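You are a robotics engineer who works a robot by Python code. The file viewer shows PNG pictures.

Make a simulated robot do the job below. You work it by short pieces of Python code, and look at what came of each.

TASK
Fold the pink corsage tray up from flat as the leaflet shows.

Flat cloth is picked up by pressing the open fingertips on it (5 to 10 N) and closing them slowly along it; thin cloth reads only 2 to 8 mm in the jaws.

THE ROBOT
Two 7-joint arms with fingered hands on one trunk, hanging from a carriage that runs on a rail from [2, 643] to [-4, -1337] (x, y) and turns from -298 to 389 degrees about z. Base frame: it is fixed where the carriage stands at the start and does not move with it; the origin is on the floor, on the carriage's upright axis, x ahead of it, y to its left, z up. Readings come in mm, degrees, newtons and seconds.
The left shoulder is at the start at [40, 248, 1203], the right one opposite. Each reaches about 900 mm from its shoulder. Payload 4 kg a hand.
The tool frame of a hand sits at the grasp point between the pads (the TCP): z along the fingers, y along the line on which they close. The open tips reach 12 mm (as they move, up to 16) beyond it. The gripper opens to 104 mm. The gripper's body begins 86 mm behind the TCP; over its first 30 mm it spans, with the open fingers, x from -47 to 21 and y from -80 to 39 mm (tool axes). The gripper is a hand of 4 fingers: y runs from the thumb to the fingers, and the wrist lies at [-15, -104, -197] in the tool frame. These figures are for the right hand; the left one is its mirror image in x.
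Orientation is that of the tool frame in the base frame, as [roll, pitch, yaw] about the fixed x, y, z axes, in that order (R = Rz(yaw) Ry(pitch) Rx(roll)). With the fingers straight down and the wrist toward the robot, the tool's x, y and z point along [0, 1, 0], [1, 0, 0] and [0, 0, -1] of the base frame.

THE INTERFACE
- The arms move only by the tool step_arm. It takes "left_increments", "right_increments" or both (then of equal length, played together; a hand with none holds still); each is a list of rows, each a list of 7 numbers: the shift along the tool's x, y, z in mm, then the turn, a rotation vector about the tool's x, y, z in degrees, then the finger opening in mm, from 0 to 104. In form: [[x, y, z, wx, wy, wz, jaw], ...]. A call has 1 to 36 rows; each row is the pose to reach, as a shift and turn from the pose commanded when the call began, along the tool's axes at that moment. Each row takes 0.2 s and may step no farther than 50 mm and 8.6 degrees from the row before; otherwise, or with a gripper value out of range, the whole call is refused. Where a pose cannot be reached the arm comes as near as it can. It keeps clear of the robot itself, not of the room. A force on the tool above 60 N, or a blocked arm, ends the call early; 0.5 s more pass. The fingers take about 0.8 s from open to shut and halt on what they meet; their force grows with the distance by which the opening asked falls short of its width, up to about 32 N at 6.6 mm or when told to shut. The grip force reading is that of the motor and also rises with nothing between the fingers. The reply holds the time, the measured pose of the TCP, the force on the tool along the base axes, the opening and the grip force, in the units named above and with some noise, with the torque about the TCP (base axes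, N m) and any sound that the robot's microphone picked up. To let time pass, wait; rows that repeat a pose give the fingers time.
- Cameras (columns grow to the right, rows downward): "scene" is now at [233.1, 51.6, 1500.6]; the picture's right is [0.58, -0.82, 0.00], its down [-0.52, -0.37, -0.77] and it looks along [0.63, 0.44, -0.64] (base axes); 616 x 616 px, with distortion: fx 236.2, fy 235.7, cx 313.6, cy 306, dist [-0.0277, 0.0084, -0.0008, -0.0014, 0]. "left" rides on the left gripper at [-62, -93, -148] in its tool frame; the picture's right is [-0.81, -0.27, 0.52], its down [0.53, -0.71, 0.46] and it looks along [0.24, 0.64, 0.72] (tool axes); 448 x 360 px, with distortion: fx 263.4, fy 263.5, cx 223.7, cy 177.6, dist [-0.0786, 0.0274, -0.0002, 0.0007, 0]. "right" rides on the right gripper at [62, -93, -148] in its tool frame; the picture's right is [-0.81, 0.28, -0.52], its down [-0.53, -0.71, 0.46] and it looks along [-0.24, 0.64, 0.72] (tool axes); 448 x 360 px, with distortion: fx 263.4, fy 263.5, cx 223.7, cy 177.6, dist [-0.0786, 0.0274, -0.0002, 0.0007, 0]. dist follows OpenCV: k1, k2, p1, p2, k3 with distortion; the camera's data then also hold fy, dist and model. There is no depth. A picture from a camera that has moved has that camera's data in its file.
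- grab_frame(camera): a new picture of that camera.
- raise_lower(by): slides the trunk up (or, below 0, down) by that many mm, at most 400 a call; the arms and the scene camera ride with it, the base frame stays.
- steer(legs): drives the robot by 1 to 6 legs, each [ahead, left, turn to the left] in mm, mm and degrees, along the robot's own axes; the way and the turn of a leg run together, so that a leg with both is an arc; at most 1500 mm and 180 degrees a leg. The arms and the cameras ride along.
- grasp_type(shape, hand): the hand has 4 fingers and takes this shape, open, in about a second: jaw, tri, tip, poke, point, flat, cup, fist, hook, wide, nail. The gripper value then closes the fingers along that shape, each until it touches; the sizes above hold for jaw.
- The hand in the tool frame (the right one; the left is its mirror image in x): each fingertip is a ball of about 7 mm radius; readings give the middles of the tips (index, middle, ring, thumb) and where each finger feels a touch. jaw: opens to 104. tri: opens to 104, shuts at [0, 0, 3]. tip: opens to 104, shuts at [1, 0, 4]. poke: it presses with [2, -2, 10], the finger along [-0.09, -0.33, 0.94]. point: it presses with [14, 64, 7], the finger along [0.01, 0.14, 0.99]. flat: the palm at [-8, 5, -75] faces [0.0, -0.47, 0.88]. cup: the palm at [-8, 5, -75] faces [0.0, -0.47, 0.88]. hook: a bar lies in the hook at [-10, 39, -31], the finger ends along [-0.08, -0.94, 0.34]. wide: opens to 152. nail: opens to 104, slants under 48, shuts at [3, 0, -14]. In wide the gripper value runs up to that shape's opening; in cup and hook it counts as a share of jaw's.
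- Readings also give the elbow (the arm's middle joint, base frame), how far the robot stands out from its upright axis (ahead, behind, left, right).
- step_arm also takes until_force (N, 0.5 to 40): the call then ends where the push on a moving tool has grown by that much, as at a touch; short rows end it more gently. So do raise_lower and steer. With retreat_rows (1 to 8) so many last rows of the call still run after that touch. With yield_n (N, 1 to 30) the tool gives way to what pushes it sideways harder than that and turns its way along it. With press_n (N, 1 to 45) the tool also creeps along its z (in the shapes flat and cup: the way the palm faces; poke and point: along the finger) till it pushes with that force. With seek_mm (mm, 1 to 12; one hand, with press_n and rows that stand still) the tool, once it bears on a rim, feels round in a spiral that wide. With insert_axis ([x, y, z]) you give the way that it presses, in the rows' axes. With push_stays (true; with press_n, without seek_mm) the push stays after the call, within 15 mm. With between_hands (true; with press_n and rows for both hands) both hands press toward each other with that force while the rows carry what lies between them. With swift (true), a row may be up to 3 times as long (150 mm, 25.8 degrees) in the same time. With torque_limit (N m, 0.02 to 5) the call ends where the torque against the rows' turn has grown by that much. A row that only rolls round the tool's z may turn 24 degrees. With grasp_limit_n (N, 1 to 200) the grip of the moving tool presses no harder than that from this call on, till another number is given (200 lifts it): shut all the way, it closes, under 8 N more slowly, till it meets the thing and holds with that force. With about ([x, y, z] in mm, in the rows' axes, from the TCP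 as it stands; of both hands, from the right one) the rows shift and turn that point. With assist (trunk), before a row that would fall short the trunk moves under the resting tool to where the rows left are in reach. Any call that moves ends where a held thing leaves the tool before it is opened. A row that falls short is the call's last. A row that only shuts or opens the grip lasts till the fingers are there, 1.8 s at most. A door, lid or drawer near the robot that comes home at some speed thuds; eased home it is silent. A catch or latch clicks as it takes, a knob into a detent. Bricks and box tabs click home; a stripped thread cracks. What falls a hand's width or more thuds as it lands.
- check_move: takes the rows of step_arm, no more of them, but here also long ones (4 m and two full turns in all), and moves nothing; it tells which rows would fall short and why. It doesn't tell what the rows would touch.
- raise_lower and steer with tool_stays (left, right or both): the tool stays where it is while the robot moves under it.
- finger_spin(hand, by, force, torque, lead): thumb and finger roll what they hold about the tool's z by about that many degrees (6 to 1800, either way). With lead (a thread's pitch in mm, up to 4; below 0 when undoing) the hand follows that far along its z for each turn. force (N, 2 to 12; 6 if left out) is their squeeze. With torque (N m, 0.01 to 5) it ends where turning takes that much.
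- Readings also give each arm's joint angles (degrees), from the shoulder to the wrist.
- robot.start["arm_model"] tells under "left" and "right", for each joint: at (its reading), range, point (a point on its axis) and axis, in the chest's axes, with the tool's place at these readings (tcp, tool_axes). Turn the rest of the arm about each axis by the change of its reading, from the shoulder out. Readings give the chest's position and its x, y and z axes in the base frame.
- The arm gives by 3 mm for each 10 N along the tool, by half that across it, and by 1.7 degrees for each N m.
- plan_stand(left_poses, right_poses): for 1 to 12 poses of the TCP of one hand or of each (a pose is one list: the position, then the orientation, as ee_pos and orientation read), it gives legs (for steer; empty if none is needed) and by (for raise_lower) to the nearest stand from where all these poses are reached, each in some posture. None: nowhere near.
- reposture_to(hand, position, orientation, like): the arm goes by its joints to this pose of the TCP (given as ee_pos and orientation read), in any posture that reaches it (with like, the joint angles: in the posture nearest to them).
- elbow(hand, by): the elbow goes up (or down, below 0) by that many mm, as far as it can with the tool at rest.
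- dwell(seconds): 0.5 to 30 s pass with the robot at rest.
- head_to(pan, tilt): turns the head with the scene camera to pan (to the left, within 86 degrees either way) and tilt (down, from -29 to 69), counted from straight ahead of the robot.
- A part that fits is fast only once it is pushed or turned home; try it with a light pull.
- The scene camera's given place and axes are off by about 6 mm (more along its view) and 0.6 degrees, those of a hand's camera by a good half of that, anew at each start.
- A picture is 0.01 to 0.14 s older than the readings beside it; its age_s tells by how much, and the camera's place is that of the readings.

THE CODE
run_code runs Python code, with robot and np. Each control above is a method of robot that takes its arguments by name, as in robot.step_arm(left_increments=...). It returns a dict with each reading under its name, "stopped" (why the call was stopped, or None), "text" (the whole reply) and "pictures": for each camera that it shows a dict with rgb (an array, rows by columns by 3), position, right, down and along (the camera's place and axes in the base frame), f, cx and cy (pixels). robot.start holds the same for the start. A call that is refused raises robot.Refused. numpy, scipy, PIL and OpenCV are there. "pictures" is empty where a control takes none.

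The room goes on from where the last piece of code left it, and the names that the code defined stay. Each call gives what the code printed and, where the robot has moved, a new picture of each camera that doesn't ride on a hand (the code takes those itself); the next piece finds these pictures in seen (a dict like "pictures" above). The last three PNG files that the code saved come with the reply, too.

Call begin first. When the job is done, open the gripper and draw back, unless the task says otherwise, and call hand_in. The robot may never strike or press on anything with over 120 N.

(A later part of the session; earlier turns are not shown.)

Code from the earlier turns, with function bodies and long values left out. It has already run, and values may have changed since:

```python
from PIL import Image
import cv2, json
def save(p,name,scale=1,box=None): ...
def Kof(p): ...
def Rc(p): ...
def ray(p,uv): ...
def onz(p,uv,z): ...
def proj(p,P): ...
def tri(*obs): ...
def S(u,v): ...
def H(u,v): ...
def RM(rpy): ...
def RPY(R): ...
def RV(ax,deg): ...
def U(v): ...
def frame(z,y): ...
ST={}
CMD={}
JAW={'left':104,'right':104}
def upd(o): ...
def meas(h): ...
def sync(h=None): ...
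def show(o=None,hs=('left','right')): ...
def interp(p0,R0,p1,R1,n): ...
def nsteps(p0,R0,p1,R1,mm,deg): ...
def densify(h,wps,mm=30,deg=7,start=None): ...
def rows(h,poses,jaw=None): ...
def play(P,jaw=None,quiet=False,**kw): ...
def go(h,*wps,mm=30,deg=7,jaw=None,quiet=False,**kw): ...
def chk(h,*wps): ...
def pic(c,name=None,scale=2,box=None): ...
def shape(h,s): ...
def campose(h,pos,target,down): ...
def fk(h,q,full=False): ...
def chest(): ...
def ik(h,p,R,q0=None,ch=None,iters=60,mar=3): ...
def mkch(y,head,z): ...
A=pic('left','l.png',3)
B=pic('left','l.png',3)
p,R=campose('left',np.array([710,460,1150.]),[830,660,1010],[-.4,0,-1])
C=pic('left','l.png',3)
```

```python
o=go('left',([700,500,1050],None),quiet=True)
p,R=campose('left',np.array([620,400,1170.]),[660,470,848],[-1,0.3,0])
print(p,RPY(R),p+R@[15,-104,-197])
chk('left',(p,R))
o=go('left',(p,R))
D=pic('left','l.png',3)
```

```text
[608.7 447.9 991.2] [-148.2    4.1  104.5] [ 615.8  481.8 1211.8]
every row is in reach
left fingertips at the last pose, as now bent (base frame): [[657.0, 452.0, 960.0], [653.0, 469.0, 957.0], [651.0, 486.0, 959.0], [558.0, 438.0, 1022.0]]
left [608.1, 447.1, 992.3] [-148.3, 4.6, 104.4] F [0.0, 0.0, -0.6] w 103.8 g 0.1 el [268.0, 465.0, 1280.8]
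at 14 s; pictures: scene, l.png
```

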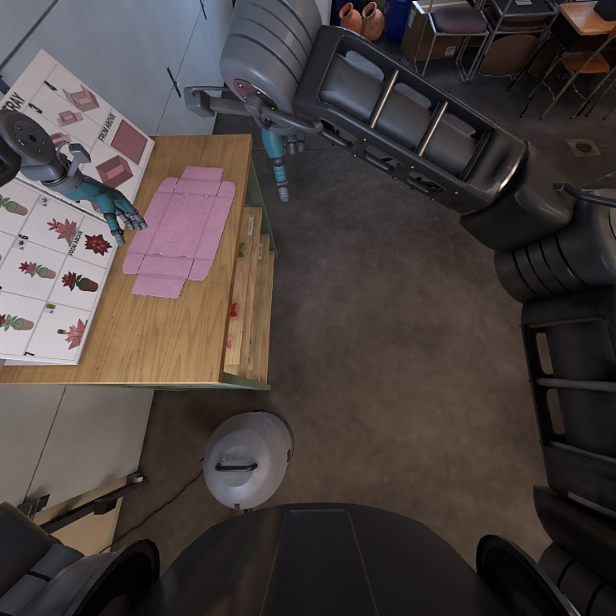

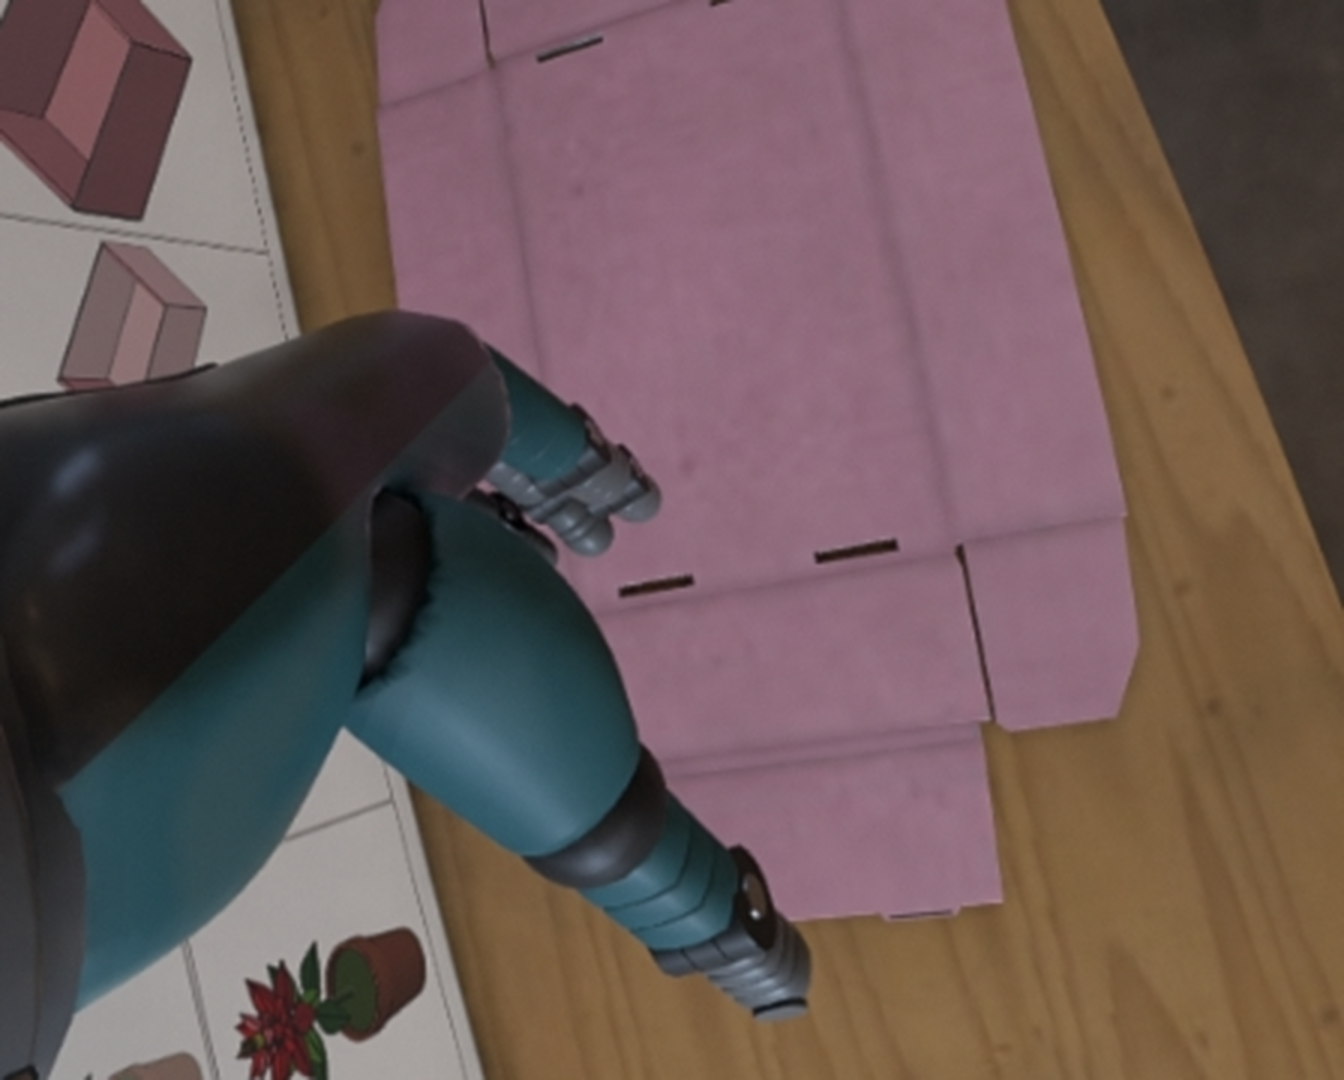

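```python
p,R=campose('left',np.array([450,380,1050.]),[570,500,848],[-1,0.,-1])
print(p,RPY(R),p+R@[15,-104,-197])
chk('left',(p,R))
o=go('left',(p,R))
E=pic('left','l.png',3)
```

```text
[504.6 458.5 891.1] [-179.3   12.3  127.6] [ 389.5  441.6 1081.7]
every row is in reach
left fingertips at the last pose, as now bent (base frame): [[554.0, 489.0, 890.0], [545.0, 502.0, 885.0], [535.0, 517.0, 885.0], [458.0, 423.0, 891.0]]
left [506.7, 457.3, 890.1] [-179.0, 12.2, 127.8] F [0.0, -0.4, 0.4] w 103.8 g 0.1 el [99.8, 566.5, 1230.5]
at 16 s; pictures: scene, l.png
```

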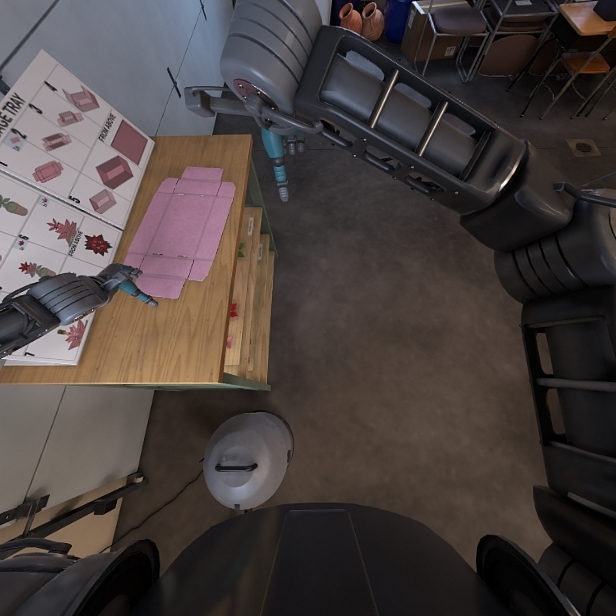

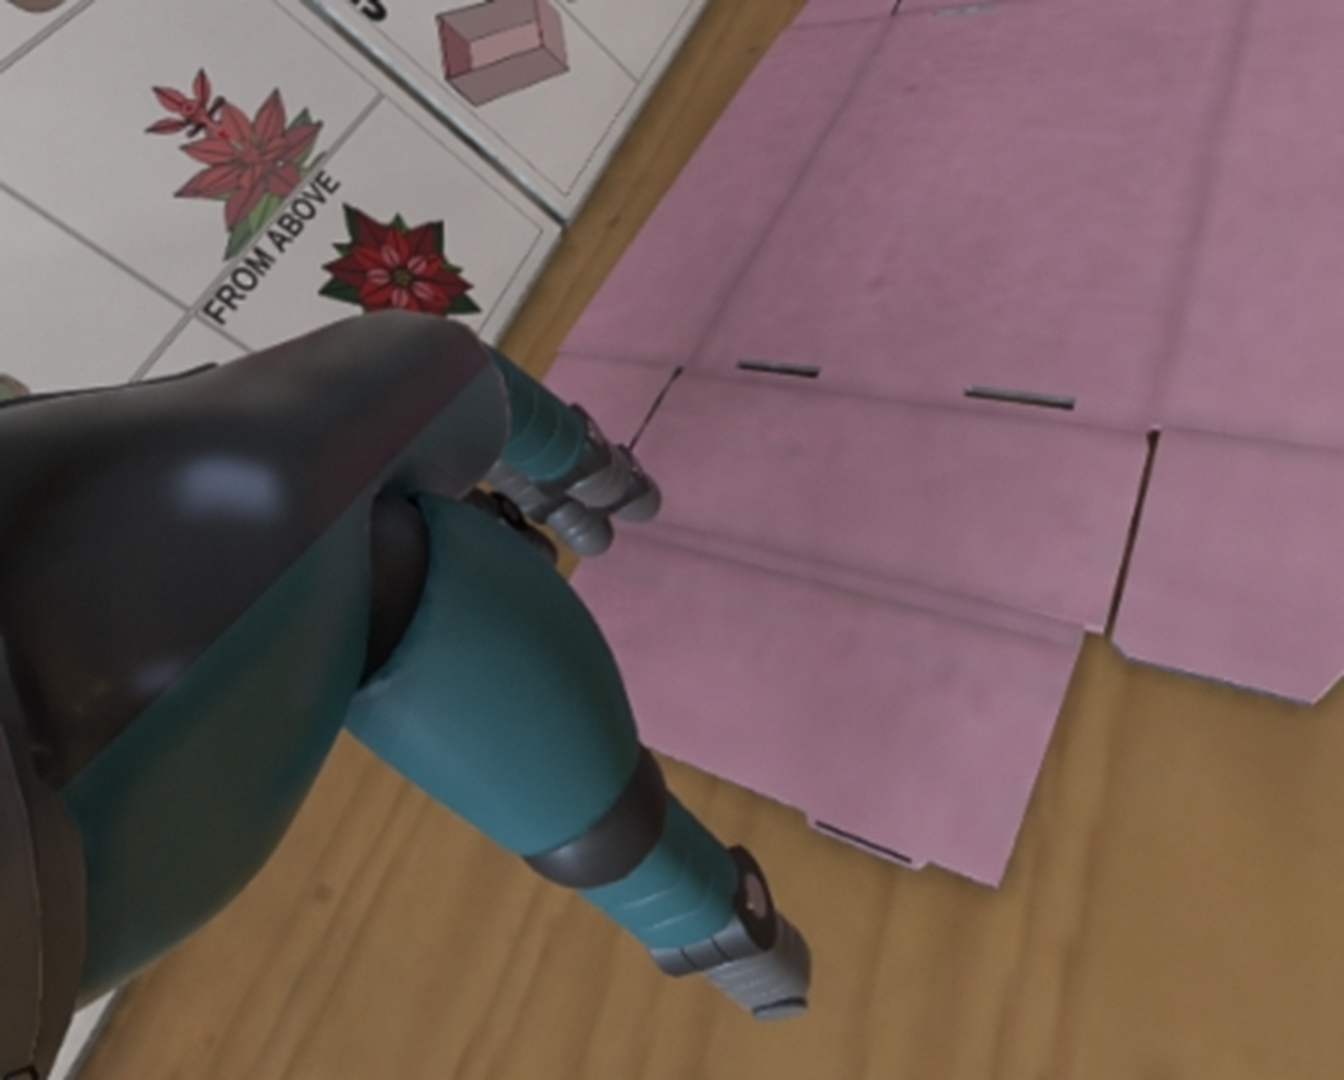

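```python
def T3(u,v): return ((u+.5)/3-.5,(v+.5)/3-.5)
pts=dict(flapR=((1002,902),(998,886)),cornerR=((960,547),(1154,431)),slotR_o=((897,545),(1074,403)),slotR_i=((816,557),(966,392)),slotL_i=((692,581),(818,372)),slotL_o=((620,592),(739,365)),notch=((979,724),(1084,626)),earC=((1116,716),(1312,704)),earI=((1009,731),(1127,657)),farCornerL=((492,64),(894,12)))
for k,(a,b) in pts.items(): print(k,tri((D,T3(*a)),(E,T3(*b))),onz(D,T3(*a),850),onz(E,T3(*b),850))
print(tri((D,T3(492,64)),(B,T3(1219,589)),(C,T3(1289,950)),(A,T3(1066,903))))
print('wallL top far',tri((D,T3(377,107)),(B,T3(1064,504)),(C,T3(1111,844)),(A,T3(917,841))))
print('wallL top near',tri((B,T3(531,957)),(E,T3(556,353))))
print('wallR top near',onz(D,T3(1126,515),850))
print('cornerL near',onz(E,T3(680,369),850))
print('edge',onz(D,T3(1101,0),848),onz(D,T3(1343,608),848))
print('leaf',onz(D,T3(240,60),848),onz(D,T3(482,1075),848))
```

```text
flapR (array([486.2, 385.1, 855.3]), [1.3, 1.3]) [483.8 386.2 850. ] [487.3 383.9 850. ]
cornerR (array([618.3, 360.1, 853. ]), [0.8, 0.8]) [618.3 360.5 850. ] [620.9 358.9 850. ]
slotR_o (array([626.2, 382.1, 854.6]), [1.2, 1.2]) [626.2 383.1 850. ] [630.5 380.9 850. ]
slotR_i (array([631.1, 413.7, 852.5]), [1.0, 1.0]) [631.1 414.8 850. ] [633.6 413.2 850. ]
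slotL_i (array([636.7, 464.1, 854.5]), [1.5, 1.5]) [636.6 466.5 850. ] [641.1 464.5 850. ]
slotL_o (array([641.4, 495.6, 852.7]), [1.4, 1.4]) [641.2 497.8 850. ] [644.  495.7 850. ]
notch (array([552.3, 373.7, 855.5]), [1.1, 1.1]) [551.1 374.4 850. ] [555.3 372.5 850. ]
earC (array([541.7, 325.8, 853.6]), [0.8, 0.8]) [540.9 325.8 850. ] [543.4 324.  850. ]
earI (array([546.5, 363.7, 853.6]), [1.2, 1.2]) [545.7 364.5 850. ] [548.3 362.1 850. ]
farCornerL (array([895.2, 485.6, 853.8]), [1.4, 1.4]) [898.3 488.1 850. ] [903.6 486.2 850. ]
(array([871.3, 479.4, 879.5]), [1.2, 0.8, 0.8, 2.7])
wallL top far (array([873.3, 533.4, 883.7]), [1.7, 1.3, 1.1, 3.0])
wallL top near (array([645.1, 576. , 855.2]), [0.6, 0.6])
wallR top near [611.6 298.9 850. ]
cornerL near [641.6 519.5 850. ]
edge [811.1 237.3 848. ] [556.7 238.4 848. ]
leaf [971.1 621.6 848. ] [452.6 623.1 848. ]
at 16 s; pictures: none, as the robot has not moved
```

```python
def down(az): # fingers straight down, tool y pointing to azimuth az
    return frame([0,0,-1],[np.cos(np.radians(az)),np.sin(np.radians(az)),0])
chk('left',([520,440,930],None),([720,425,910],down(-8)),([720,425,860],None),([450,330,860],down(0)))
o=go('left',([520,440,930],None),([720,425,900],down(-8)),([720,425,878],None))
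o=go('left',([720,425,850],None),mm=2,until_force=3)
print(o['text'])
```

```text
left hand would fall short: row 2, 3, 4 (row 2: joint 1, 2, 5 at its end (1 is at the shoulder); short by 10.0 mm and 2.0 degrees; another posture of the arm reaches the last pose; with assist the robot looks for a place from which the rows are in reach)
left fingertips at the last pose, as now bent (base frame): [[508.0, 324.0, 858.0], [509.0, 341.0, 857.0], [510.0, 358.0, 861.0], [391.0, 330.0, 859.0]]
!! off left [ 13.3   0.1 -26.5]
left [706.7, 424.9, 904.5] [179.7, 1.1, 85.3] F [-0.9, 0.7, 0.2] w 103.8 g 0.0 el [304.9, 424.4, 1285.7]
  > left hand out of reach, approached as far as the arm can: row 9 (row 9: joint 1, 2 at its end (1 is at the shoulder); short by 13.0 mm and 3.0 degrees)
!! off left [ 13.7  -1.  -53.5]
left [706.3, 426.0, 903.5] [179.7, 1.1, 85.4] F [0.4, -0.1, 0.0] w 103.8 g 0.0 el [303.2, 420.7, 1287.2]
  > left hand out of reach, approached as far as the arm can: row 2 (row 2: joint 1, 2, 5 at its end (1 is at the shoulder); short by 3.0 mm and 0.0 degrees)
time_s: 19.1
left_ee_pos: [706.3, 426.0, 903.5]
left_orientation: [179.7, 1.1, 85.4]
left_wrist_force: [0.4, -0.1, 0.0]
left_ft_torque: [0.03, -0.01, 0.0]
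left_gripper_width: 103.8
left_grip_force: 0.0
left_shape: jaw
left_fingertips: [[-5.6, 57.1, 2.6], [11.3, 59.3, 3.8], [28.0, 59.8, 0.0], [0.3, -59.0, 1.6]]
left_joint angles: [-66.8, 146.6, 16.0, 63.4, 163.4, -17.8, -22.6]
left_elbow: [303.2, 420.7, 1287.2]
left hand out of reach, approached as far as the arm can: row 2 (row 2: joint 1, 2, 5 at its end (1 is at the shoulder); short by 3.0 mm and 0.0 degrees)
right_ee_pos: [608.3, 50.1, 1154.5]
right_orientation: [-180.0, 0.0, 89.9]
right_wrist_force: [0.1, 0.9, 0.0]
right_ft_torque: [-0.03, 0.01, -0.01]
right_gripper_width: 103.7
right_grip_force: 0.1
right_shape: jaw
right_fingertips: [[6.2, 57.8, 3.0], [-11.0, 59.4, 3.9], [-27.8, 59.3, 0.0], [-0.6, -58.5, 1.9]]
right_joint angles: [96.1, 9.3, -74.8, 78.4, -121.7, 92.4, -115.7]
right_elbow: [359.3, -271.7, 1245.6]
left joints allow a turn about the tool's z of: [0.0, 0.0]
trunk travel left (down, up): [-325.0, 438.0]
robot x, y, heading: [-0.7, -5.7, -0.0]
stands out: [783.0, 94.0, 507.0, 345.0]
chest position: [-0.1, 0.2, 1204.4]
chest axes: [[1.0, 0.0, -0.0001], [0.0, 1.0, 0.0001], [0.0001, -0.0001, 1.0]]
head pan, tilt: [0.0, 68.8]
at 19 s; pictures: scene
```

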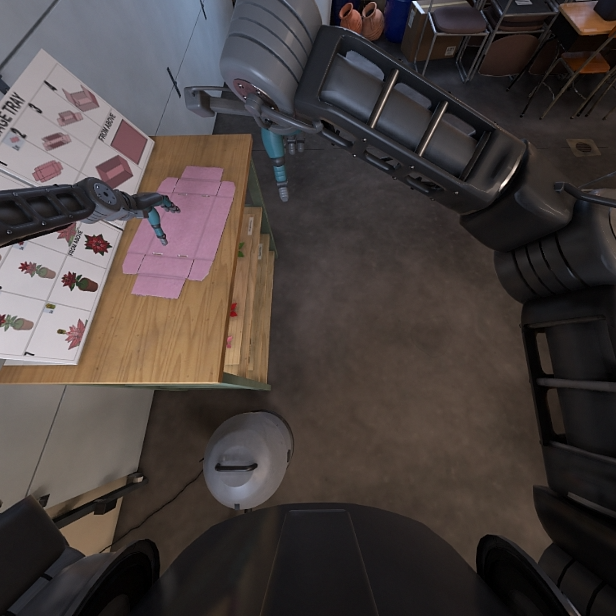

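```python
_play=play
def play(P,jaw=None,quiet=False,force=False,**kw):
    if not force:
        a={}
        for h,v in P.items():
            n=max(len(x) for x in P.values());v=list(v)+[v[-1]]*(n-len(v))
            idx=np.unique(np.linspace(0,n-1,min(n,36)).round().astype(int))
            j=(jaw or {}).get(h)
            if hasattr(j,'__len__'): j=[j[i] for i in idx]
            a[h+'_increments']=rows(h,[v[i] for i in idx],j)
        t=robot.check_move(**a)['text']
        if 'fall short' in t: print(t);raise RuntimeError('would fall short')
    return _play(P,jaw,quiet,**kw)
sync('left')
chk('left',([600,400,1000],down(0)),([420,380,1060],down(0)))
for q0 in ([30,40,0,90,0,-40,0],[20,40,-40,100,60,-60,0],[20,40,-40,100,-90,60,120],[20,40,40,100,60,-60,0]):
    q,e,pts=ik('left',[420,380,1060],down(0),q0);print(q,e,pts[3])
    q,e,pts=ik('left',[700,425,860],down(0),q0);print(q,e,pts[3])
```

```text
every row is in reach
left fingertips at the last pose, as now bent (base frame): [[476.0, 374.0, 1055.0], [477.0, 391.0, 1054.0], [478.0, 408.0, 1058.0], [359.0, 380.0, 1056.0]]
[  11.6   40.4   21.3  135.    48.5 -110.7   16.3] 0.05829891915501772 [116.2 467.3 975.2]
[ 40.3  28.6 -10.   64.1  31.8 -66.   -4.5] 0.06297906006186543 [ 248.9  399.3 1005. ]
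[ 28.6 114.6 -27.4 135.   82.7 -47.5  43.5] 0.023177411066785555 [   5.5  549.4 1324.8]
[ 45.6  40.1 -31.9  64.1  46.5 -58.8   5.5] 0.044456886175610104 [ 243.   445.3 1042.5]
[  13.6   13.3   28.3  139.4 -153.3  112.   169. ] 39.4467078824571 [139.9 337.4 907.2]
[  39.7   21.4    1.3   64.1 -157.1   69.1  169. ] 0.015043403443122015 [256.5 367.5 992. ]
[   4.    53.4   22.3  135.    57.4 -100.3   24.5] 0.20118901486268934 [  81.2  515.8 1022.7]
[ 40.8  30.8 -13.6  64.1  34.4 -64.9  -2.7] 0.013305226565359705 [ 247.3  408.2 1010.3]
at 19 s; pictures: scene
```

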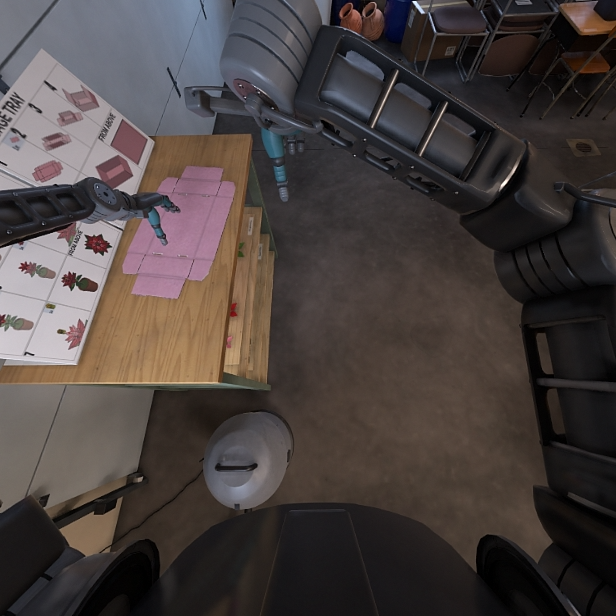

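```python
o=go('left',([600,400,1000],down(0)),([450,380,1040],down(0)))
print(ST['left_joint angles'],ST['chest position'])
o=upd(robot.elbow(hand='left',by=-200));show(o);print(ST['left_joint angles'])
```

```text
left [447.1, 380.7, 1038.4] [179.9, 0.0, 89.7] F [0.3, 0.7, 0.0] w 103.8 g 0.1 el [60.7, 482.0, 1434.5]
[2.1, 135.8, -16.7, 130.9, 86.8, -22.3, 51.3] [0.9, -0.6, 1202.5]
left [447.3, 380.9, 1038.7] [179.9, 0.0, 89.7] F [-0.4, 0.8, 0.6] w 103.8 g 0.1 el [36.8, 571.1, 1234.3]
right [608.5, 50.1, 1154.7] [-180.0, 0.0, 89.9] F [0.2, 0.2, -0.9] w 103.7 g 0.0 el [363.1, -271.9, 1244.6]
[51.5, 97.5, -48.1, 130.8, 72.6, -60.1, 41.1]
at 24 s; pictures: scene
```

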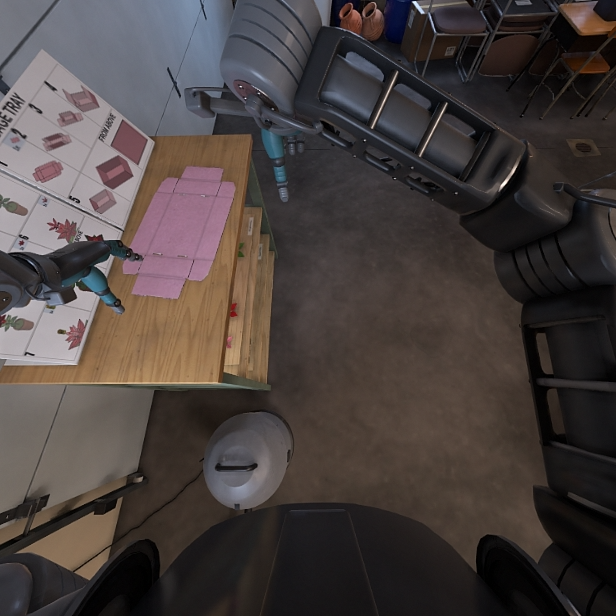

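```python
o=upd(robot.elbow(hand='left',by=-130));show(o,['left']);print(ST['left_joint angles'])
o=go('left',([600,420,930],down(-8)));print(ST['left_joint angles'])
o=go('left',([700,430,880],down(-8)));print(ST['left_joint angles'])
```

```text
left [447.0, 381.1, 1038.4] [179.9, 0.0, 89.7] F [0.2, -0.4, -0.5] w 103.8 g 0.1 el [45.1, 570.3, 1159.1]
[155.2, 100.3, -145.8, 130.8, 67.3, -72.5, 36.2]
left [598.0, 419.8, 928.2] [179.8, 0.1, 81.8] F [-0.2, 0.4, -0.4] w 103.8 g 0.0 el [172.0, 547.8, 1227.8]
[107.8, 70.4, -123.9, 94.7, 81.0, -36.8, 22.0]
left [697.3, 429.4, 880.2] [179.8, 0.1, 81.8] F [0.7, -0.8, -0.5] w 103.8 g 0.2 el [265.6, 485.1, 1197.7]
[91.7, 51.4, -115.3, 63.4, 100.9, -31.9, 2.3]
at 31 s; pictures: scene
```

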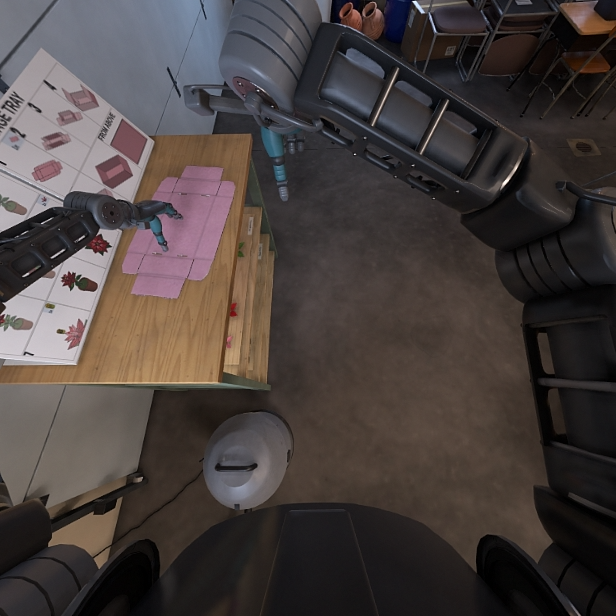

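```python
sync()
o=go('left',([705,430,850],down(-8)),mm=2,until_force=3)
print(o['text'])
o=upd(robot.dwell(seconds=0.6));print(ST['left_mean force'],ST['left_ee_pos'])
```

```text
left [704.1, 430.9, 863.8] [179.8, 0.0, 81.8] F [-0.6, 0.5, 0.5] w 104.1 g 0.0 el [272.6, 474.5, 1190.5]
STOPPED stopped in row 10 (left hand): the force on the tool changed by as much as was asked; the commanded pose now lies on the row's line, as far along as the tool got
  > left_touch: [-, [8.2, 62.0, 12.2], -, -]
time_s: 33.4
left_ee_pos: [704.1, 430.9, 863.8]
left_orientation: [179.8, 0.0, 81.8]
left_wrist_force: [-0.6, 0.5, 0.5]
left_ft_torque: [0.01, -0.03, -0.01]
left_gripper_width: 104.1
left_grip_force: 0.0
left_shape: jaw
left_fingertips: [[-5.6, 57.1, 2.6], [11.3, 59.3, 3.8], [28.0, 59.8, 0.0], [0.3, -59.0, 1.6]]
left_touch: [-, [8.2, 62.0, 12.2], -, -]
left_joint angles: [87.5, 49.1, -113.6, 59.0, 102.8, -30.2, -0.8]
left_elbow: [272.6, 474.5, 1190.5]
right_ee_pos: [608.6, 50.4, 1153.8]
right_orientation: [-180.0, 0.0, 89.9]
right_wrist_force: [-0.3, 0.7, -0.4]
right_ft_torque: [0.03, -0.02, 0.01]
right_gripper_width: 103.8
right_grip_force: 0.1
right_shape: jaw
right_fingertips: [[6.2, 57.8, 3.0], [-11.0, 59.4, 3.9], [-27.8, 59.3, 0.0], [-0.6, -58.5, 1.9]]
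right_joint angles: [95.3, 9.5, -74.8, 79.0, -122.4, 92.1, -115.4]
right_elbow: [362.4, -275.4, 1251.1]
left joints allow a turn about the tool's z of: [40.0, 0.0]
trunk travel left (down, up): [-334.0, 429.0]
robot x, y, heading: [-0.7, -5.7, -0.0]
stands out: [782.0, 94.0, 550.0, 346.0]
chest position: [-0.5, 0.2, 1212.8]
chest axes: [[1.0, 0.0, 0.0001], [0.0, 1.0, 0.0], [-0.0001, 0.0, 1.0]]
head pan, tilt: [0.0, 68.8]
stopped in row 10 (left hand): the force on the tool changed by as much as was asked; the commanded pose now lies on the row's line, as far along as the tool got
[-0.51, -0.26, 0.95] [704.0, 431.0, 863.9]
at 34 s; pictures: scene
```

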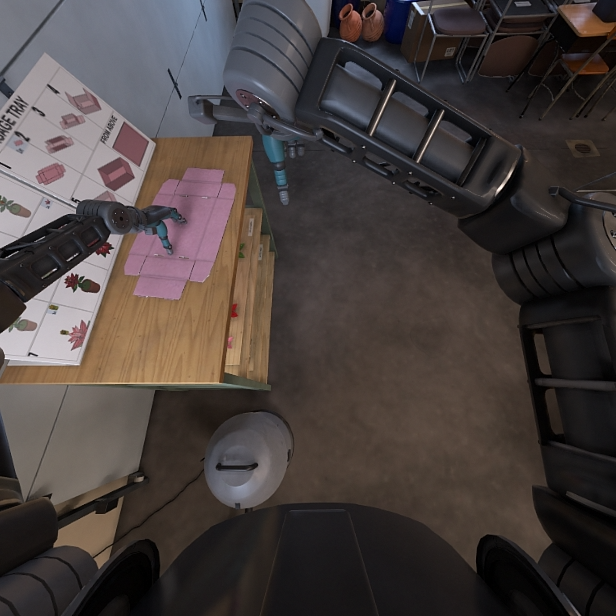

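```python
def hold(h,n=3,**kw): return play({h:[CMD[h]]*n},force=True,**kw)
o=hold('left',4,press_n=9)
p,R=CMD['left']
o=go('left',(p+[-120,-30,0],down(-4)),mm=10,press_n=9)
print(ST['left_fingertips'],ST['left_ft_torque'])
```

```text
left [705.9, 430.6, 862.8] [178.6, -0.1, 81.7] F [-3.1, -0.7, 10.1] w 103.3 g 0.1 el [272.0, 478.5, 1187.1]
  > left_touch: [-, [9.9, 60.1, 11.9], -, [-0.1, -59.8, 8.5]]
left [589.0, 401.5, 865.1] [179.8, -0.2, 86.3] F [3.1, 0.2, 9.0] w 98.7 g 0.1 el [190.0, 539.9, 1210.2]
  > left_touch: [-, [7.8, 59.9, 13.0], -, -]
[[-5.6, 57.1, 2.6], [10.4, 58.6, 4.2], [28.0, 59.8, 0.0], [-0.1, -60.6, 1.0]] [0.07, -0.59, 0.02]
at 39 s; pictures: scene
```

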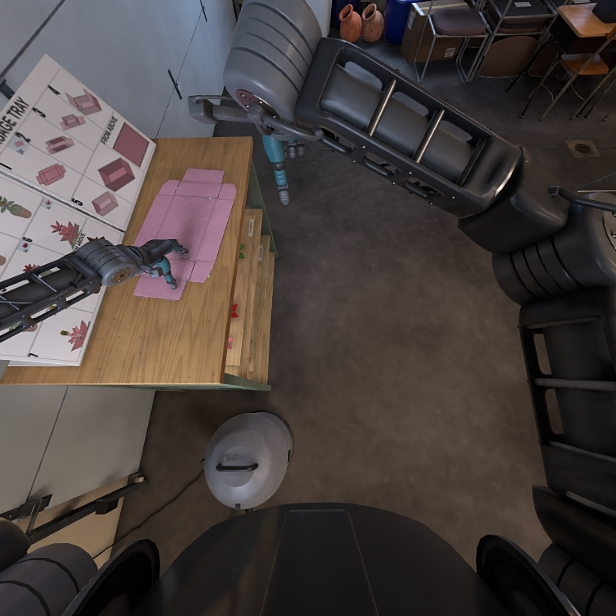

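```python
p,R=CMD['left']
o=go('left',(p+[0,0,90],None),jaw=104)
for sh in ['point','poke','hook','cup','fist','tip','nail','wide','flat']:
    shape('right',sh)
    if sh in('flat','point','poke'): pic('right',sh+'.png',1.5)
```

```text
left [584.5, 400.9, 946.9] [-178.7, 0.0, 86.3] F [0.1, 0.3, -0.3] w 104.0 g 0.0 el [170.6, 547.0, 1229.9]
right point [[13.7, 65.0, -0.9], [-8.7, -7.7, -52.4], [-24.2, -9.7, -60.1], [18.6, 35.1, -27.6]] 0.0
right poke [[0.9, 4.9, 4.6], [-9.1, -4.6, -41.7], [-25.1, -6.7, -53.2], [9.9, -0.6, -38.8]] 0.0
right hook [[7.9, 33.7, -14.7], [-10.9, 39.7, -8.4], [-28.9, 31.9, -14.7], [49.2, 49.0, -41.7]] 39.6
right cup [[18.8, 97.4, -26.9], [-10.0, 108.5, -21.2], [-37.9, 99.2, -25.8], [53.7, 41.0, -35.5]] 53.9
right fist [[6.1, -6.5, -54.1], [-9.6, -8.0, -55.2], [-24.5, -11.2, -57.0], [21.4, 21.6, -19.0]] 0.0
right tip [[0.9, 55.3, 4.2], [-9.3, -3.6, -47.9], [-25.4, -8.1, -55.3], [3.9, -56.8, 2.5]] 96.0
right nail [[0.1, 55.0, 4.0], [-9.3, -3.6, -47.9], [-24.9, -7.2, -54.5], [-0.5, -59.9, 1.9]] 99.9
right wide [[5.7, 81.9, -14.0], [-10.7, 78.4, -11.0], [-29.4, 74.6, -12.1], [-0.1, -83.5, -14.7]] 151.3
right flat [[10.6, 95.4, -23.9], [-9.7, 105.6, -19.4], [-32.4, 96.2, -21.8], [51.7, 51.4, -46.4]] 96.1
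at 51 s; pictures: scene, point.png, poke.png, flat.png
```

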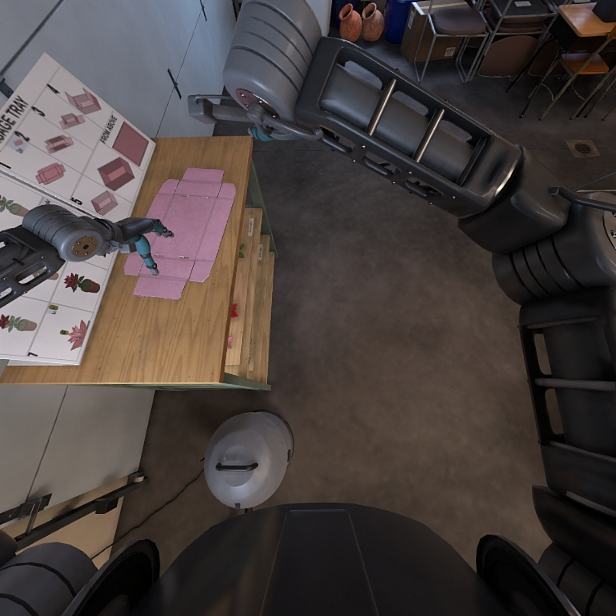

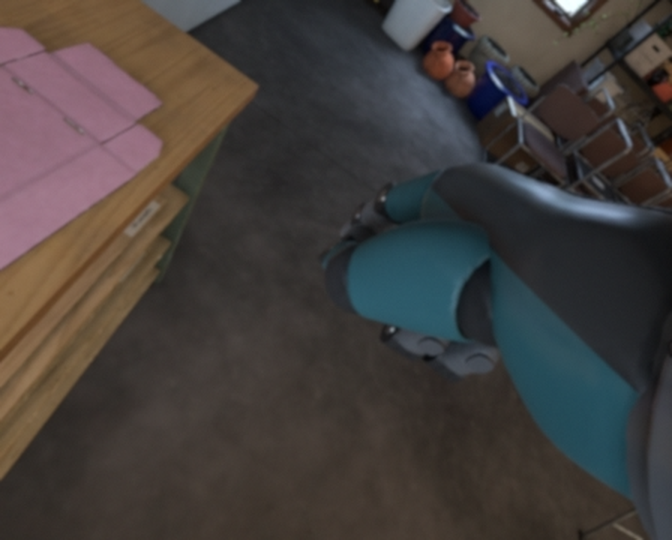

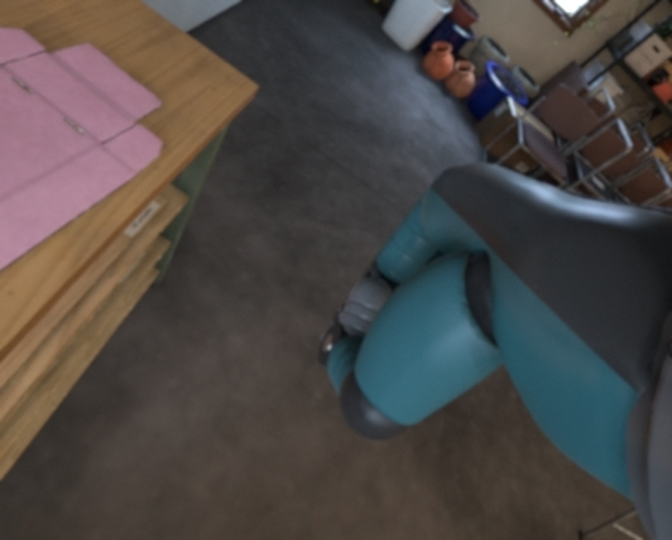

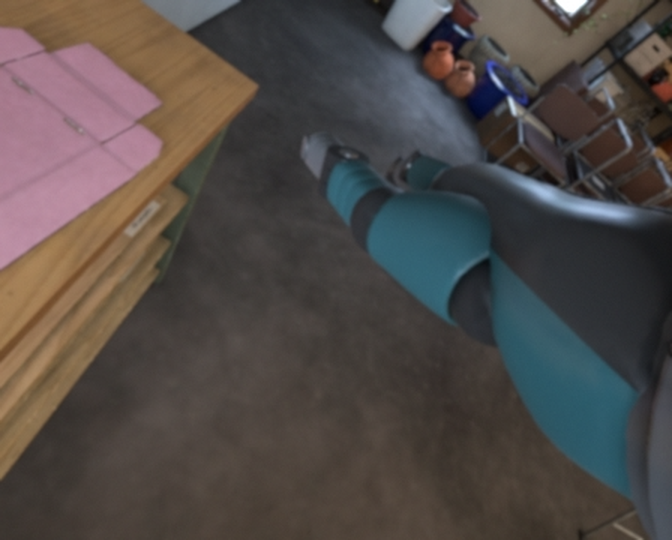

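```python
shape('left','flat');JAW['left']=104
sync()
def tips(h): 
    p,R=meas(h);return np.array([p+R@np.array(t) for t in ST[h+'_fingertips']])
def orient(n_tool,f_tool,n_w,f_w):
    # rotation taking tool vector n_tool to world n_w, with f_tool toward f_w
    return frame(n_w,f_w)@frame(n_tool,f_tool).T
def azv(az,el=0): a=np.radians(az);e=np.radians(el);return np.array([np.cos(a)*np.cos(e),np.sin(a)*np.cos(e),np.sin(e)])
def at(pw,R,pt): return (np.array(pw,float)-R@np.array(pt,float),R)
MIDL=np.array([9.7,105.6,-19.4]);NFL=U([-0.04,-0.27,0.96])
def flatL(az): return orient(NFL,[0,1,0],[0,0,-1],azv(az))
o=go('left',at([765,422,900],flatL(-8),MIDL));sync()
print(tips('left'))
o=go('left',at([765,422,875],flatL(-8),MIDL),quiet=True)
o=go('left',at([765,422,850],flatL(-8),MIDL),mm=2,until_force=3)
print(tips('left'))
```

```text
left flat [[-10.8, 91.5, -19.3], [10.2, 102.8, -15.8], [32.5, 92.0, -18.6], [-47.3, 51.0, -44.2]] 0.1
left [670.5, 426.6, 852.4] [164.6, -2.4, 82.4] F [0.1, 0.2, -0.1] w 0.1 g 0.0 el [214.1, 520.4, 1179.2]
[[751.2 402.2 895.4]
 [768.2 422.7 900.1]
 [760.1 444.5 902.2]
 [707.2 378.7 911.5]]
left [669.6, 428.0, 810.0] [163.6, -2.3, 82.9] F [1.1, 0.1, 1.4] w 0.1 g 0.1 el [217.2, 516.4, 1144.8]
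STOPPED stopped in row 13 (left hand): the force on the tool changed by as much as was asked; the commanded pose now lies on the row's line, as far along as the tool got
  > left_touch: [-, [10.5, 105.0, -15.2], -, -]
[[755.9 402.6 867.3]
 [766.9 423.7 860. ]
 [758.9 445.9 861.4]
 [705.2 379.4 869.4]]
at 57 s; pictures: scene
```

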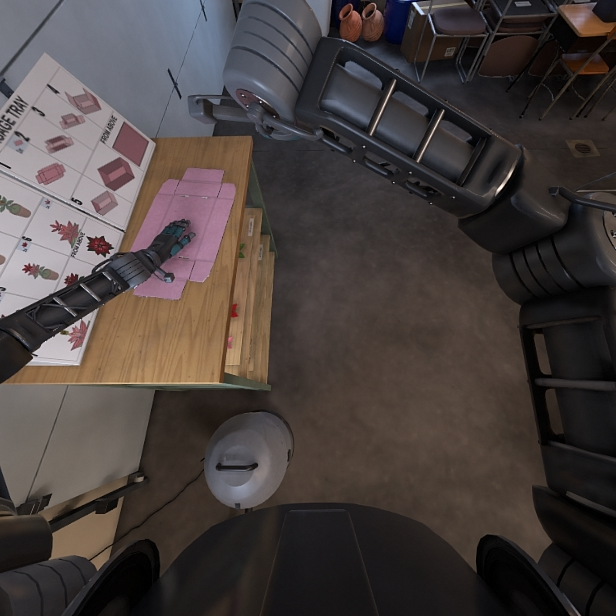

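```python
print(ST['left_fingertips'])
o=hold('left',4,press_n=8);print(tips('left'))
p,R=CMD['left']
o=go('left',(p+[-80,-15,0],None),mm=8,press_n=8)
print(tips('left'),ST['left_ft_torque'])
```

```text
[[-12.2, 101.5, -30.4], [9.8, 107.1, -20.2], [30.8, 97.1, -23.8], [-41.4, 56.9, -47.0]]
left [669.6, 427.7, 805.4] [163.0, -2.4, 83.0] F [-1.4, -0.5, 6.0] w 0.1 g 0.0 el [212.5, 515.1, 1138.3]
  > left_touch: [[-12.4, 94.0, -19.9], [9.9, 106.3, -15.2], -, -]
[[752.7 403.  857.7]
 [765.4 424.9 856.5]
 [758.3 445.6 857.8]
 [704.6 379.1 865.2]]
left [589.6, 413.4, 807.3] [163.1, -2.4, 83.2] F [1.5, -0.7, 4.8] w 96.2 g 0.1 el [146.2, 547.4, 1140.1]
  > left_touch: [[-11.8, 94.1, -19.5], [10.5, 105.2, -15.0], -, -]
[[672.5 389.  857.1]
 [685.7 409.5 857.9]
 [678.4 431.7 859.5]
 [624.9 364.9 867. ]] [-0.05, -0.41, 0.07]
at 61 s; pictures: scene
```

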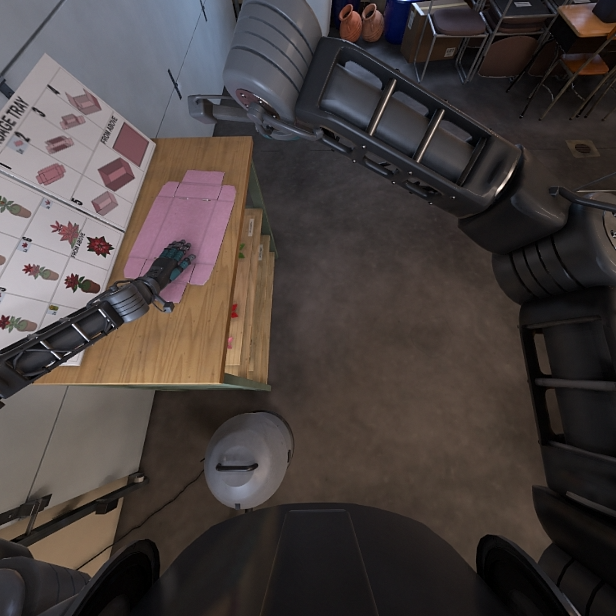

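```python
p,R=CMD['left']
o=go('left',(p+[0,0,100],None));sync()
shape('right','poke')
o=upd(robot.steer(legs=[[0,200,0],[0,0,20]],tool_stays='both'));sync();show(o)
print(ST['robot x, y, heading'],ST['left_joint angles'],ST['right_joint angles'],ST['stands out'])
o=upd(robot.head_to(pan=5,tilt=58))
```

```text
left [589.3, 410.8, 903.8] [164.0, -2.5, 83.0] F [-0.3, 0.3, -0.4] w 96.2 g 0.2 el [125.4, 562.4, 1176.8]
right poke [[1.9, 2.5, 5.0], [-8.8, -4.6, -41.7], [-25.3, -7.5, -49.3], [11.4, 1.0, -38.0]] 0.2
left [589.7, 410.1, 904.8] [164.1, -2.5, 82.8] F [1.0, -0.5, -1.1] w 96.2 g 0.0 el [179.1, 668.8, 1126.6]
right [607.4, 47.6, 1154.3] [-179.8, 0.0, 90.0] F [0.1, 0.2, 1.2] w 0.2 g 0.1 el [344.2, -254.1, 1220.9]
[-2.6, 203.8, 19.9] [72.7, 28.8, -91.4, 93.9, 28.0, -46.9, 60.1] [85.7, 71.6, -63.0, 116.8, -113.9, 93.7, -120.9] [727.0, 94.0, 444.0, 623.0]
at 72 s; pictures: scene
```

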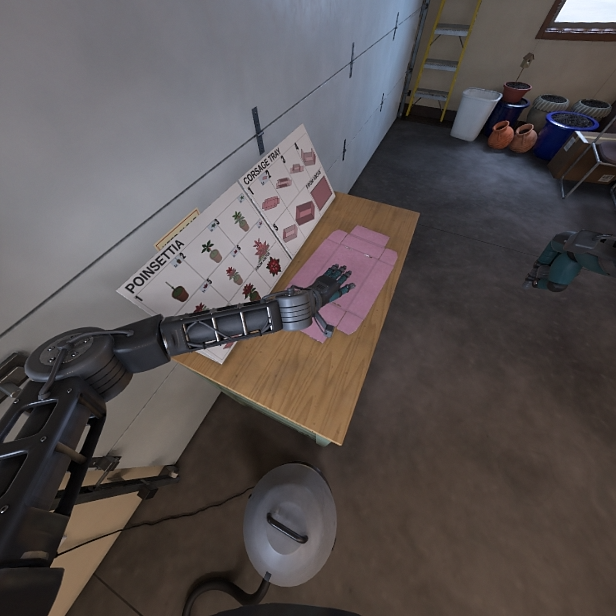

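```python
from PIL import ImageDraw
def ortho(p,c,ang,ur,vr,z,sc=3,grid=20):
    us=np.arange(ur[0],ur[1],1/sc);vs=np.arange(vr[1],vr[0],-1/sc)
    Ug,Vg=np.meshgrid(us,vs);a=np.radians(ang)
    P=np.stack([c[0]+Ug*np.cos(a)-Vg*np.sin(a),c[1]+Ug*np.sin(a)+Vg*np.cos(a),np.full_like(Ug,z)],-1).reshape(-1,3)
    q=(P-p['position'])@Rc(p);x=q[:,0]/q[:,2];y=q[:,1]/q[:,2];r2=x*x+y*y;k1,k2,p1,p2,k3=p['dist']
    f=1+k1*r2+k2*r2*r2
    xd=x*f+2*p1*x*y+p2*(r2+2*x*x);yd=y*f+p1*(r2+2*y*y)+2*p2*x*y
    mx=(xd*p['f']+p['cx']).reshape(Ug.shape).astype('f4');my=(yd*p['fy']+p['cy']).reshape(Ug.shape).astype('f4')
    im=Image.fromarray(cv2.remap(p['rgb'],mx,my,cv2.INTER_CUBIC));d=ImageDraw.Draw(im,'RGBA')
    if grid:
        for u in range(int(np.ceil(ur[0]/grid)*grid),int(ur[1]),grid):
            d.line([((u-ur[0])*sc,0),((u-ur[0])*sc,im.height)],fill=(0,255,255,50));d.text(((u-ur[0])*sc+2,2),str(u),fill=(255,255,0))
        for v in range(int(np.ceil(vr[0]/grid)*grid),int(vr[1]),grid):
            d.line([(0,(vr[1]-v)*sc),(im.width,(vr[1]-v)*sc)],fill=(0,255,255,50));d.text((2,(vr[1]-v)*sc+2),str(v),fill=(255,255,0))
    return im
ortho(D,(761,421),-8,(-290,160),(-160,160),853.5,3).save('a.png')
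ortho(E,(761,421),-8,(-290,-90),(-160,160),853.5,4).save('b.png')
```

```text
at 72 s; pictures: a.png, b.png
```

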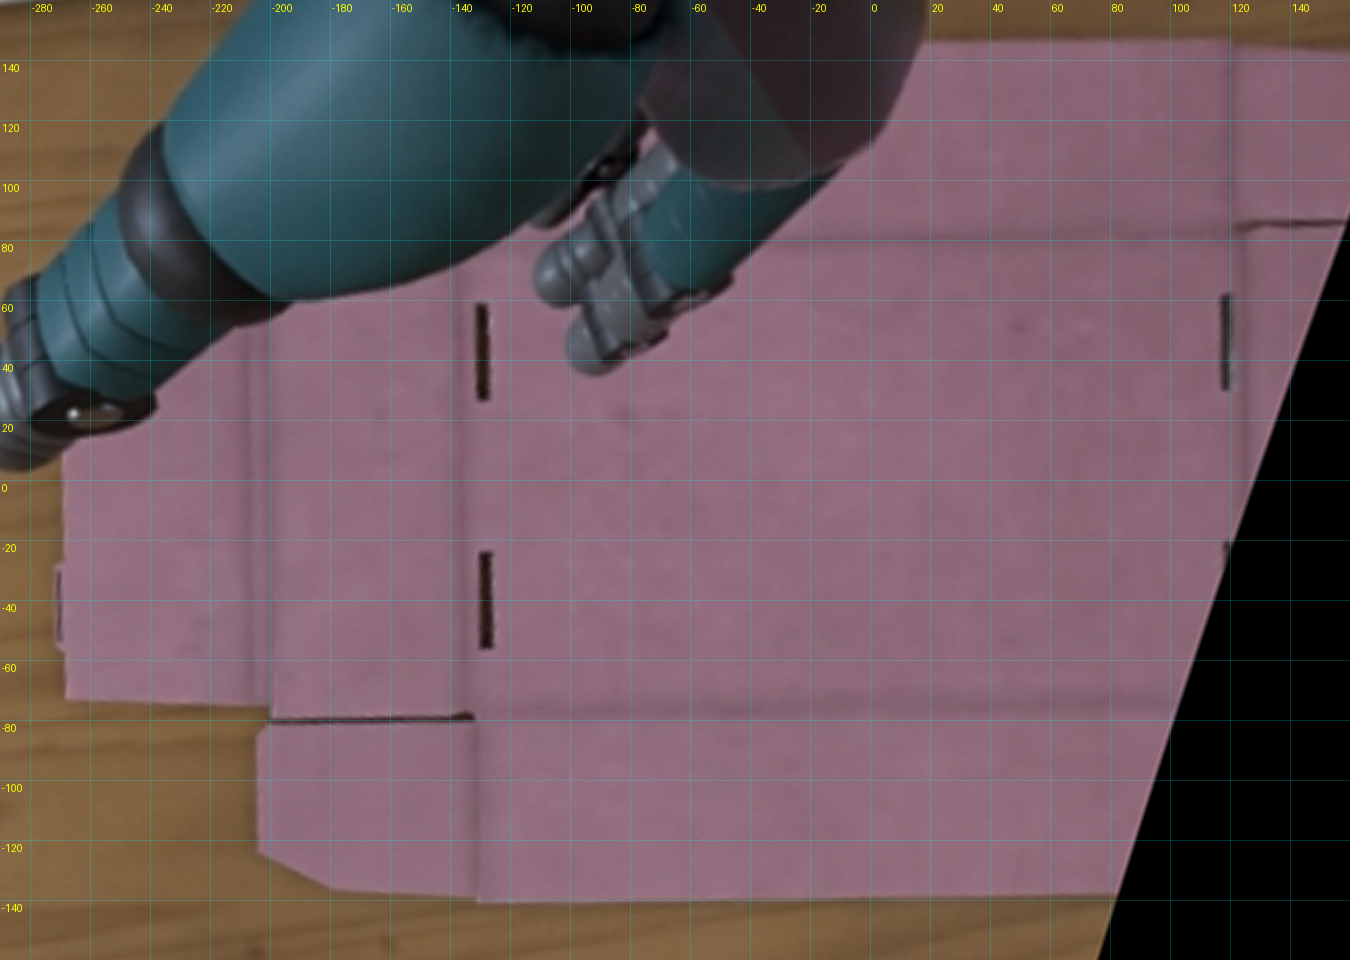

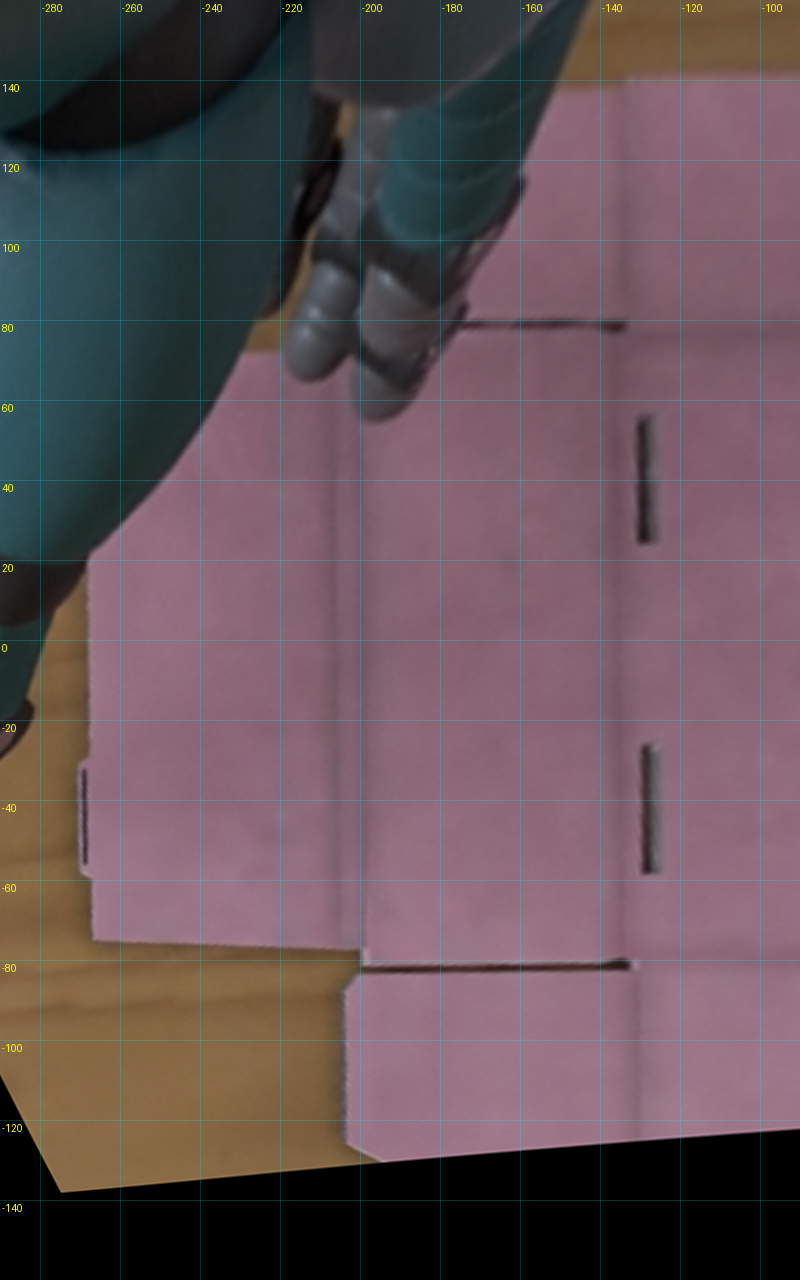

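```python
FP={'right':U([-0.09,-0.33,0.94]),'left':U([0.09,-0.33,0.94])}
TP={'right':np.array([1.9,2.5,5.]),'left':np.array([-1.9,2.5,5.])}
def scoop(h,az,th): # finger points to azimuth az, th deg below horizontal, nail side down
    return orient(FP[h],[0,1,0],azv(az,-th),azv(az,-th-90))
def armpts(h,p,R):
    q,e,pts=ik(h,p,R);print(h,'q',q,'e',round(e,1),'el',pts[3],'wr',pts[5])
P=at([660,250,900],scoop('right',83,40),TP['right']);armpts('right',*P)
chk('right',([620,150,1000],None),P)
shape('left','poke')
pl=campose('left',np.array([470,340,1030.]),[640,330,880],[0,0,-1]);print(pl[0]);armpts('left',*pl)
chk('left',pl)
```

```text
right q [  65.1   29.1  -65.1   75.9 -120.5  100.   -20.1] e 0.4 el [ 426.9  -48.3 1103.5] wr [ 623.   244.1 1126.5]
every row is in reach
right fingertips at the last pose, as now bent (base frame): [[660.0, 250.0, 902.0], [642.0, 232.0, 947.0], [625.0, 233.0, 954.0], [658.0, 231.0, 942.0]]
left poke [[-1.9, 4.1, 3.8], [9.3, -3.0, -45.1], [25.5, -6.4, -49.6], [-10.8, 0.9, -38.4]] 0.1
[583.6 332.4 883.6]
left q [ 59.8  25.5 -80.8  89.9  33.5 -37.7  81.4] e 0.0 el [ 166.4  646.5 1067.2] wr [ 439.4  426.8 1026.1]
every row is in reach
left fingertips at the last pose, as now bent (base frame): [[588.0, 329.0, 882.0], [570.0, 363.0, 915.0], [563.0, 378.0, 910.0], [578.0, 343.0, 921.0]]
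at 73 s; pictures: scene
```

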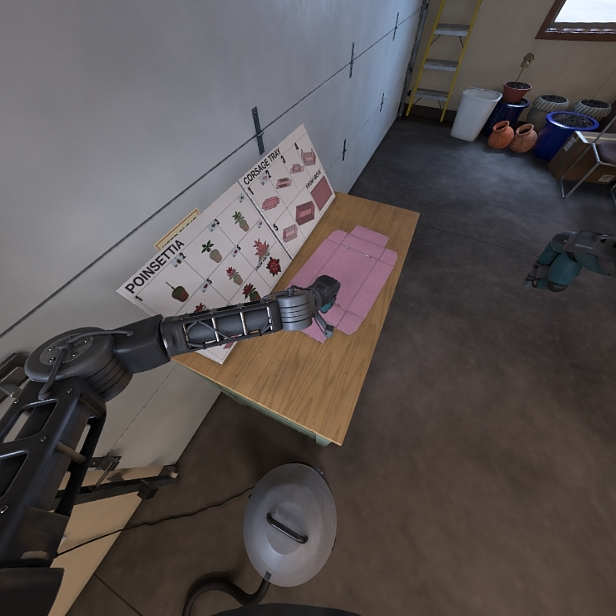

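```python
pl=campose('left',np.array([500,330,1010.]),[640,390,930],[0,0,-1]);print(pl[0]);armpts('left',*pl)
o=go('left',pl)
o=go('right',([620,120,1020],None),at([640,200,960],scoop('right',83,40),TP['right']));sync()
o=go('right',at([640,300,960],scoop('right',83,40),TP['right']))
F=pic('left','l.png',3)
t=tips('right');uv=proj(F,t[0])[0];print(t,uv)
save(F,'a.png',10,(int(uv[0])-50,int(uv[1])-60,int(uv[0])+50,int(uv[1])+30))
```

```text
[633.8 386.3 894.6]
left q [ 49.6  19.7 -72.5  87.2  -8.4 -52.9 111.1] e 0.0 el [ 157.4  610.7 1019.5] wr [435.6 394.7 997.8]
left [633.5, 384.6, 894.3] [156.2, 35.8, 115.7] F [-0.5, 0.3, -0.2] w 0.1 g 0.1 el [156.4, 606.9, 1018.2]
right [636.1, 199.7, 966.0] [-149.2, -4.8, -10.2] F [-0.3, 0.8, 0.2] w 0.2 g 0.0 el [424.6, -108.0, 1139.3]
right [640.4, 302.7, 964.4] [-149.3, -4.8, -9.6] F [0.4, -0.3, 0.1] w 0.2 g 0.0 el [441.7, -10.6, 1145.6]
[[ 642.1  302.9  960.8]
 [ 624.3  284.8 1006.3]
 [ 608.2  285.6 1013.6]
 [ 639.6  284.3 1001.2]] [378.3 149.8]
at 81 s; pictures: scene, l.png, a.png
```

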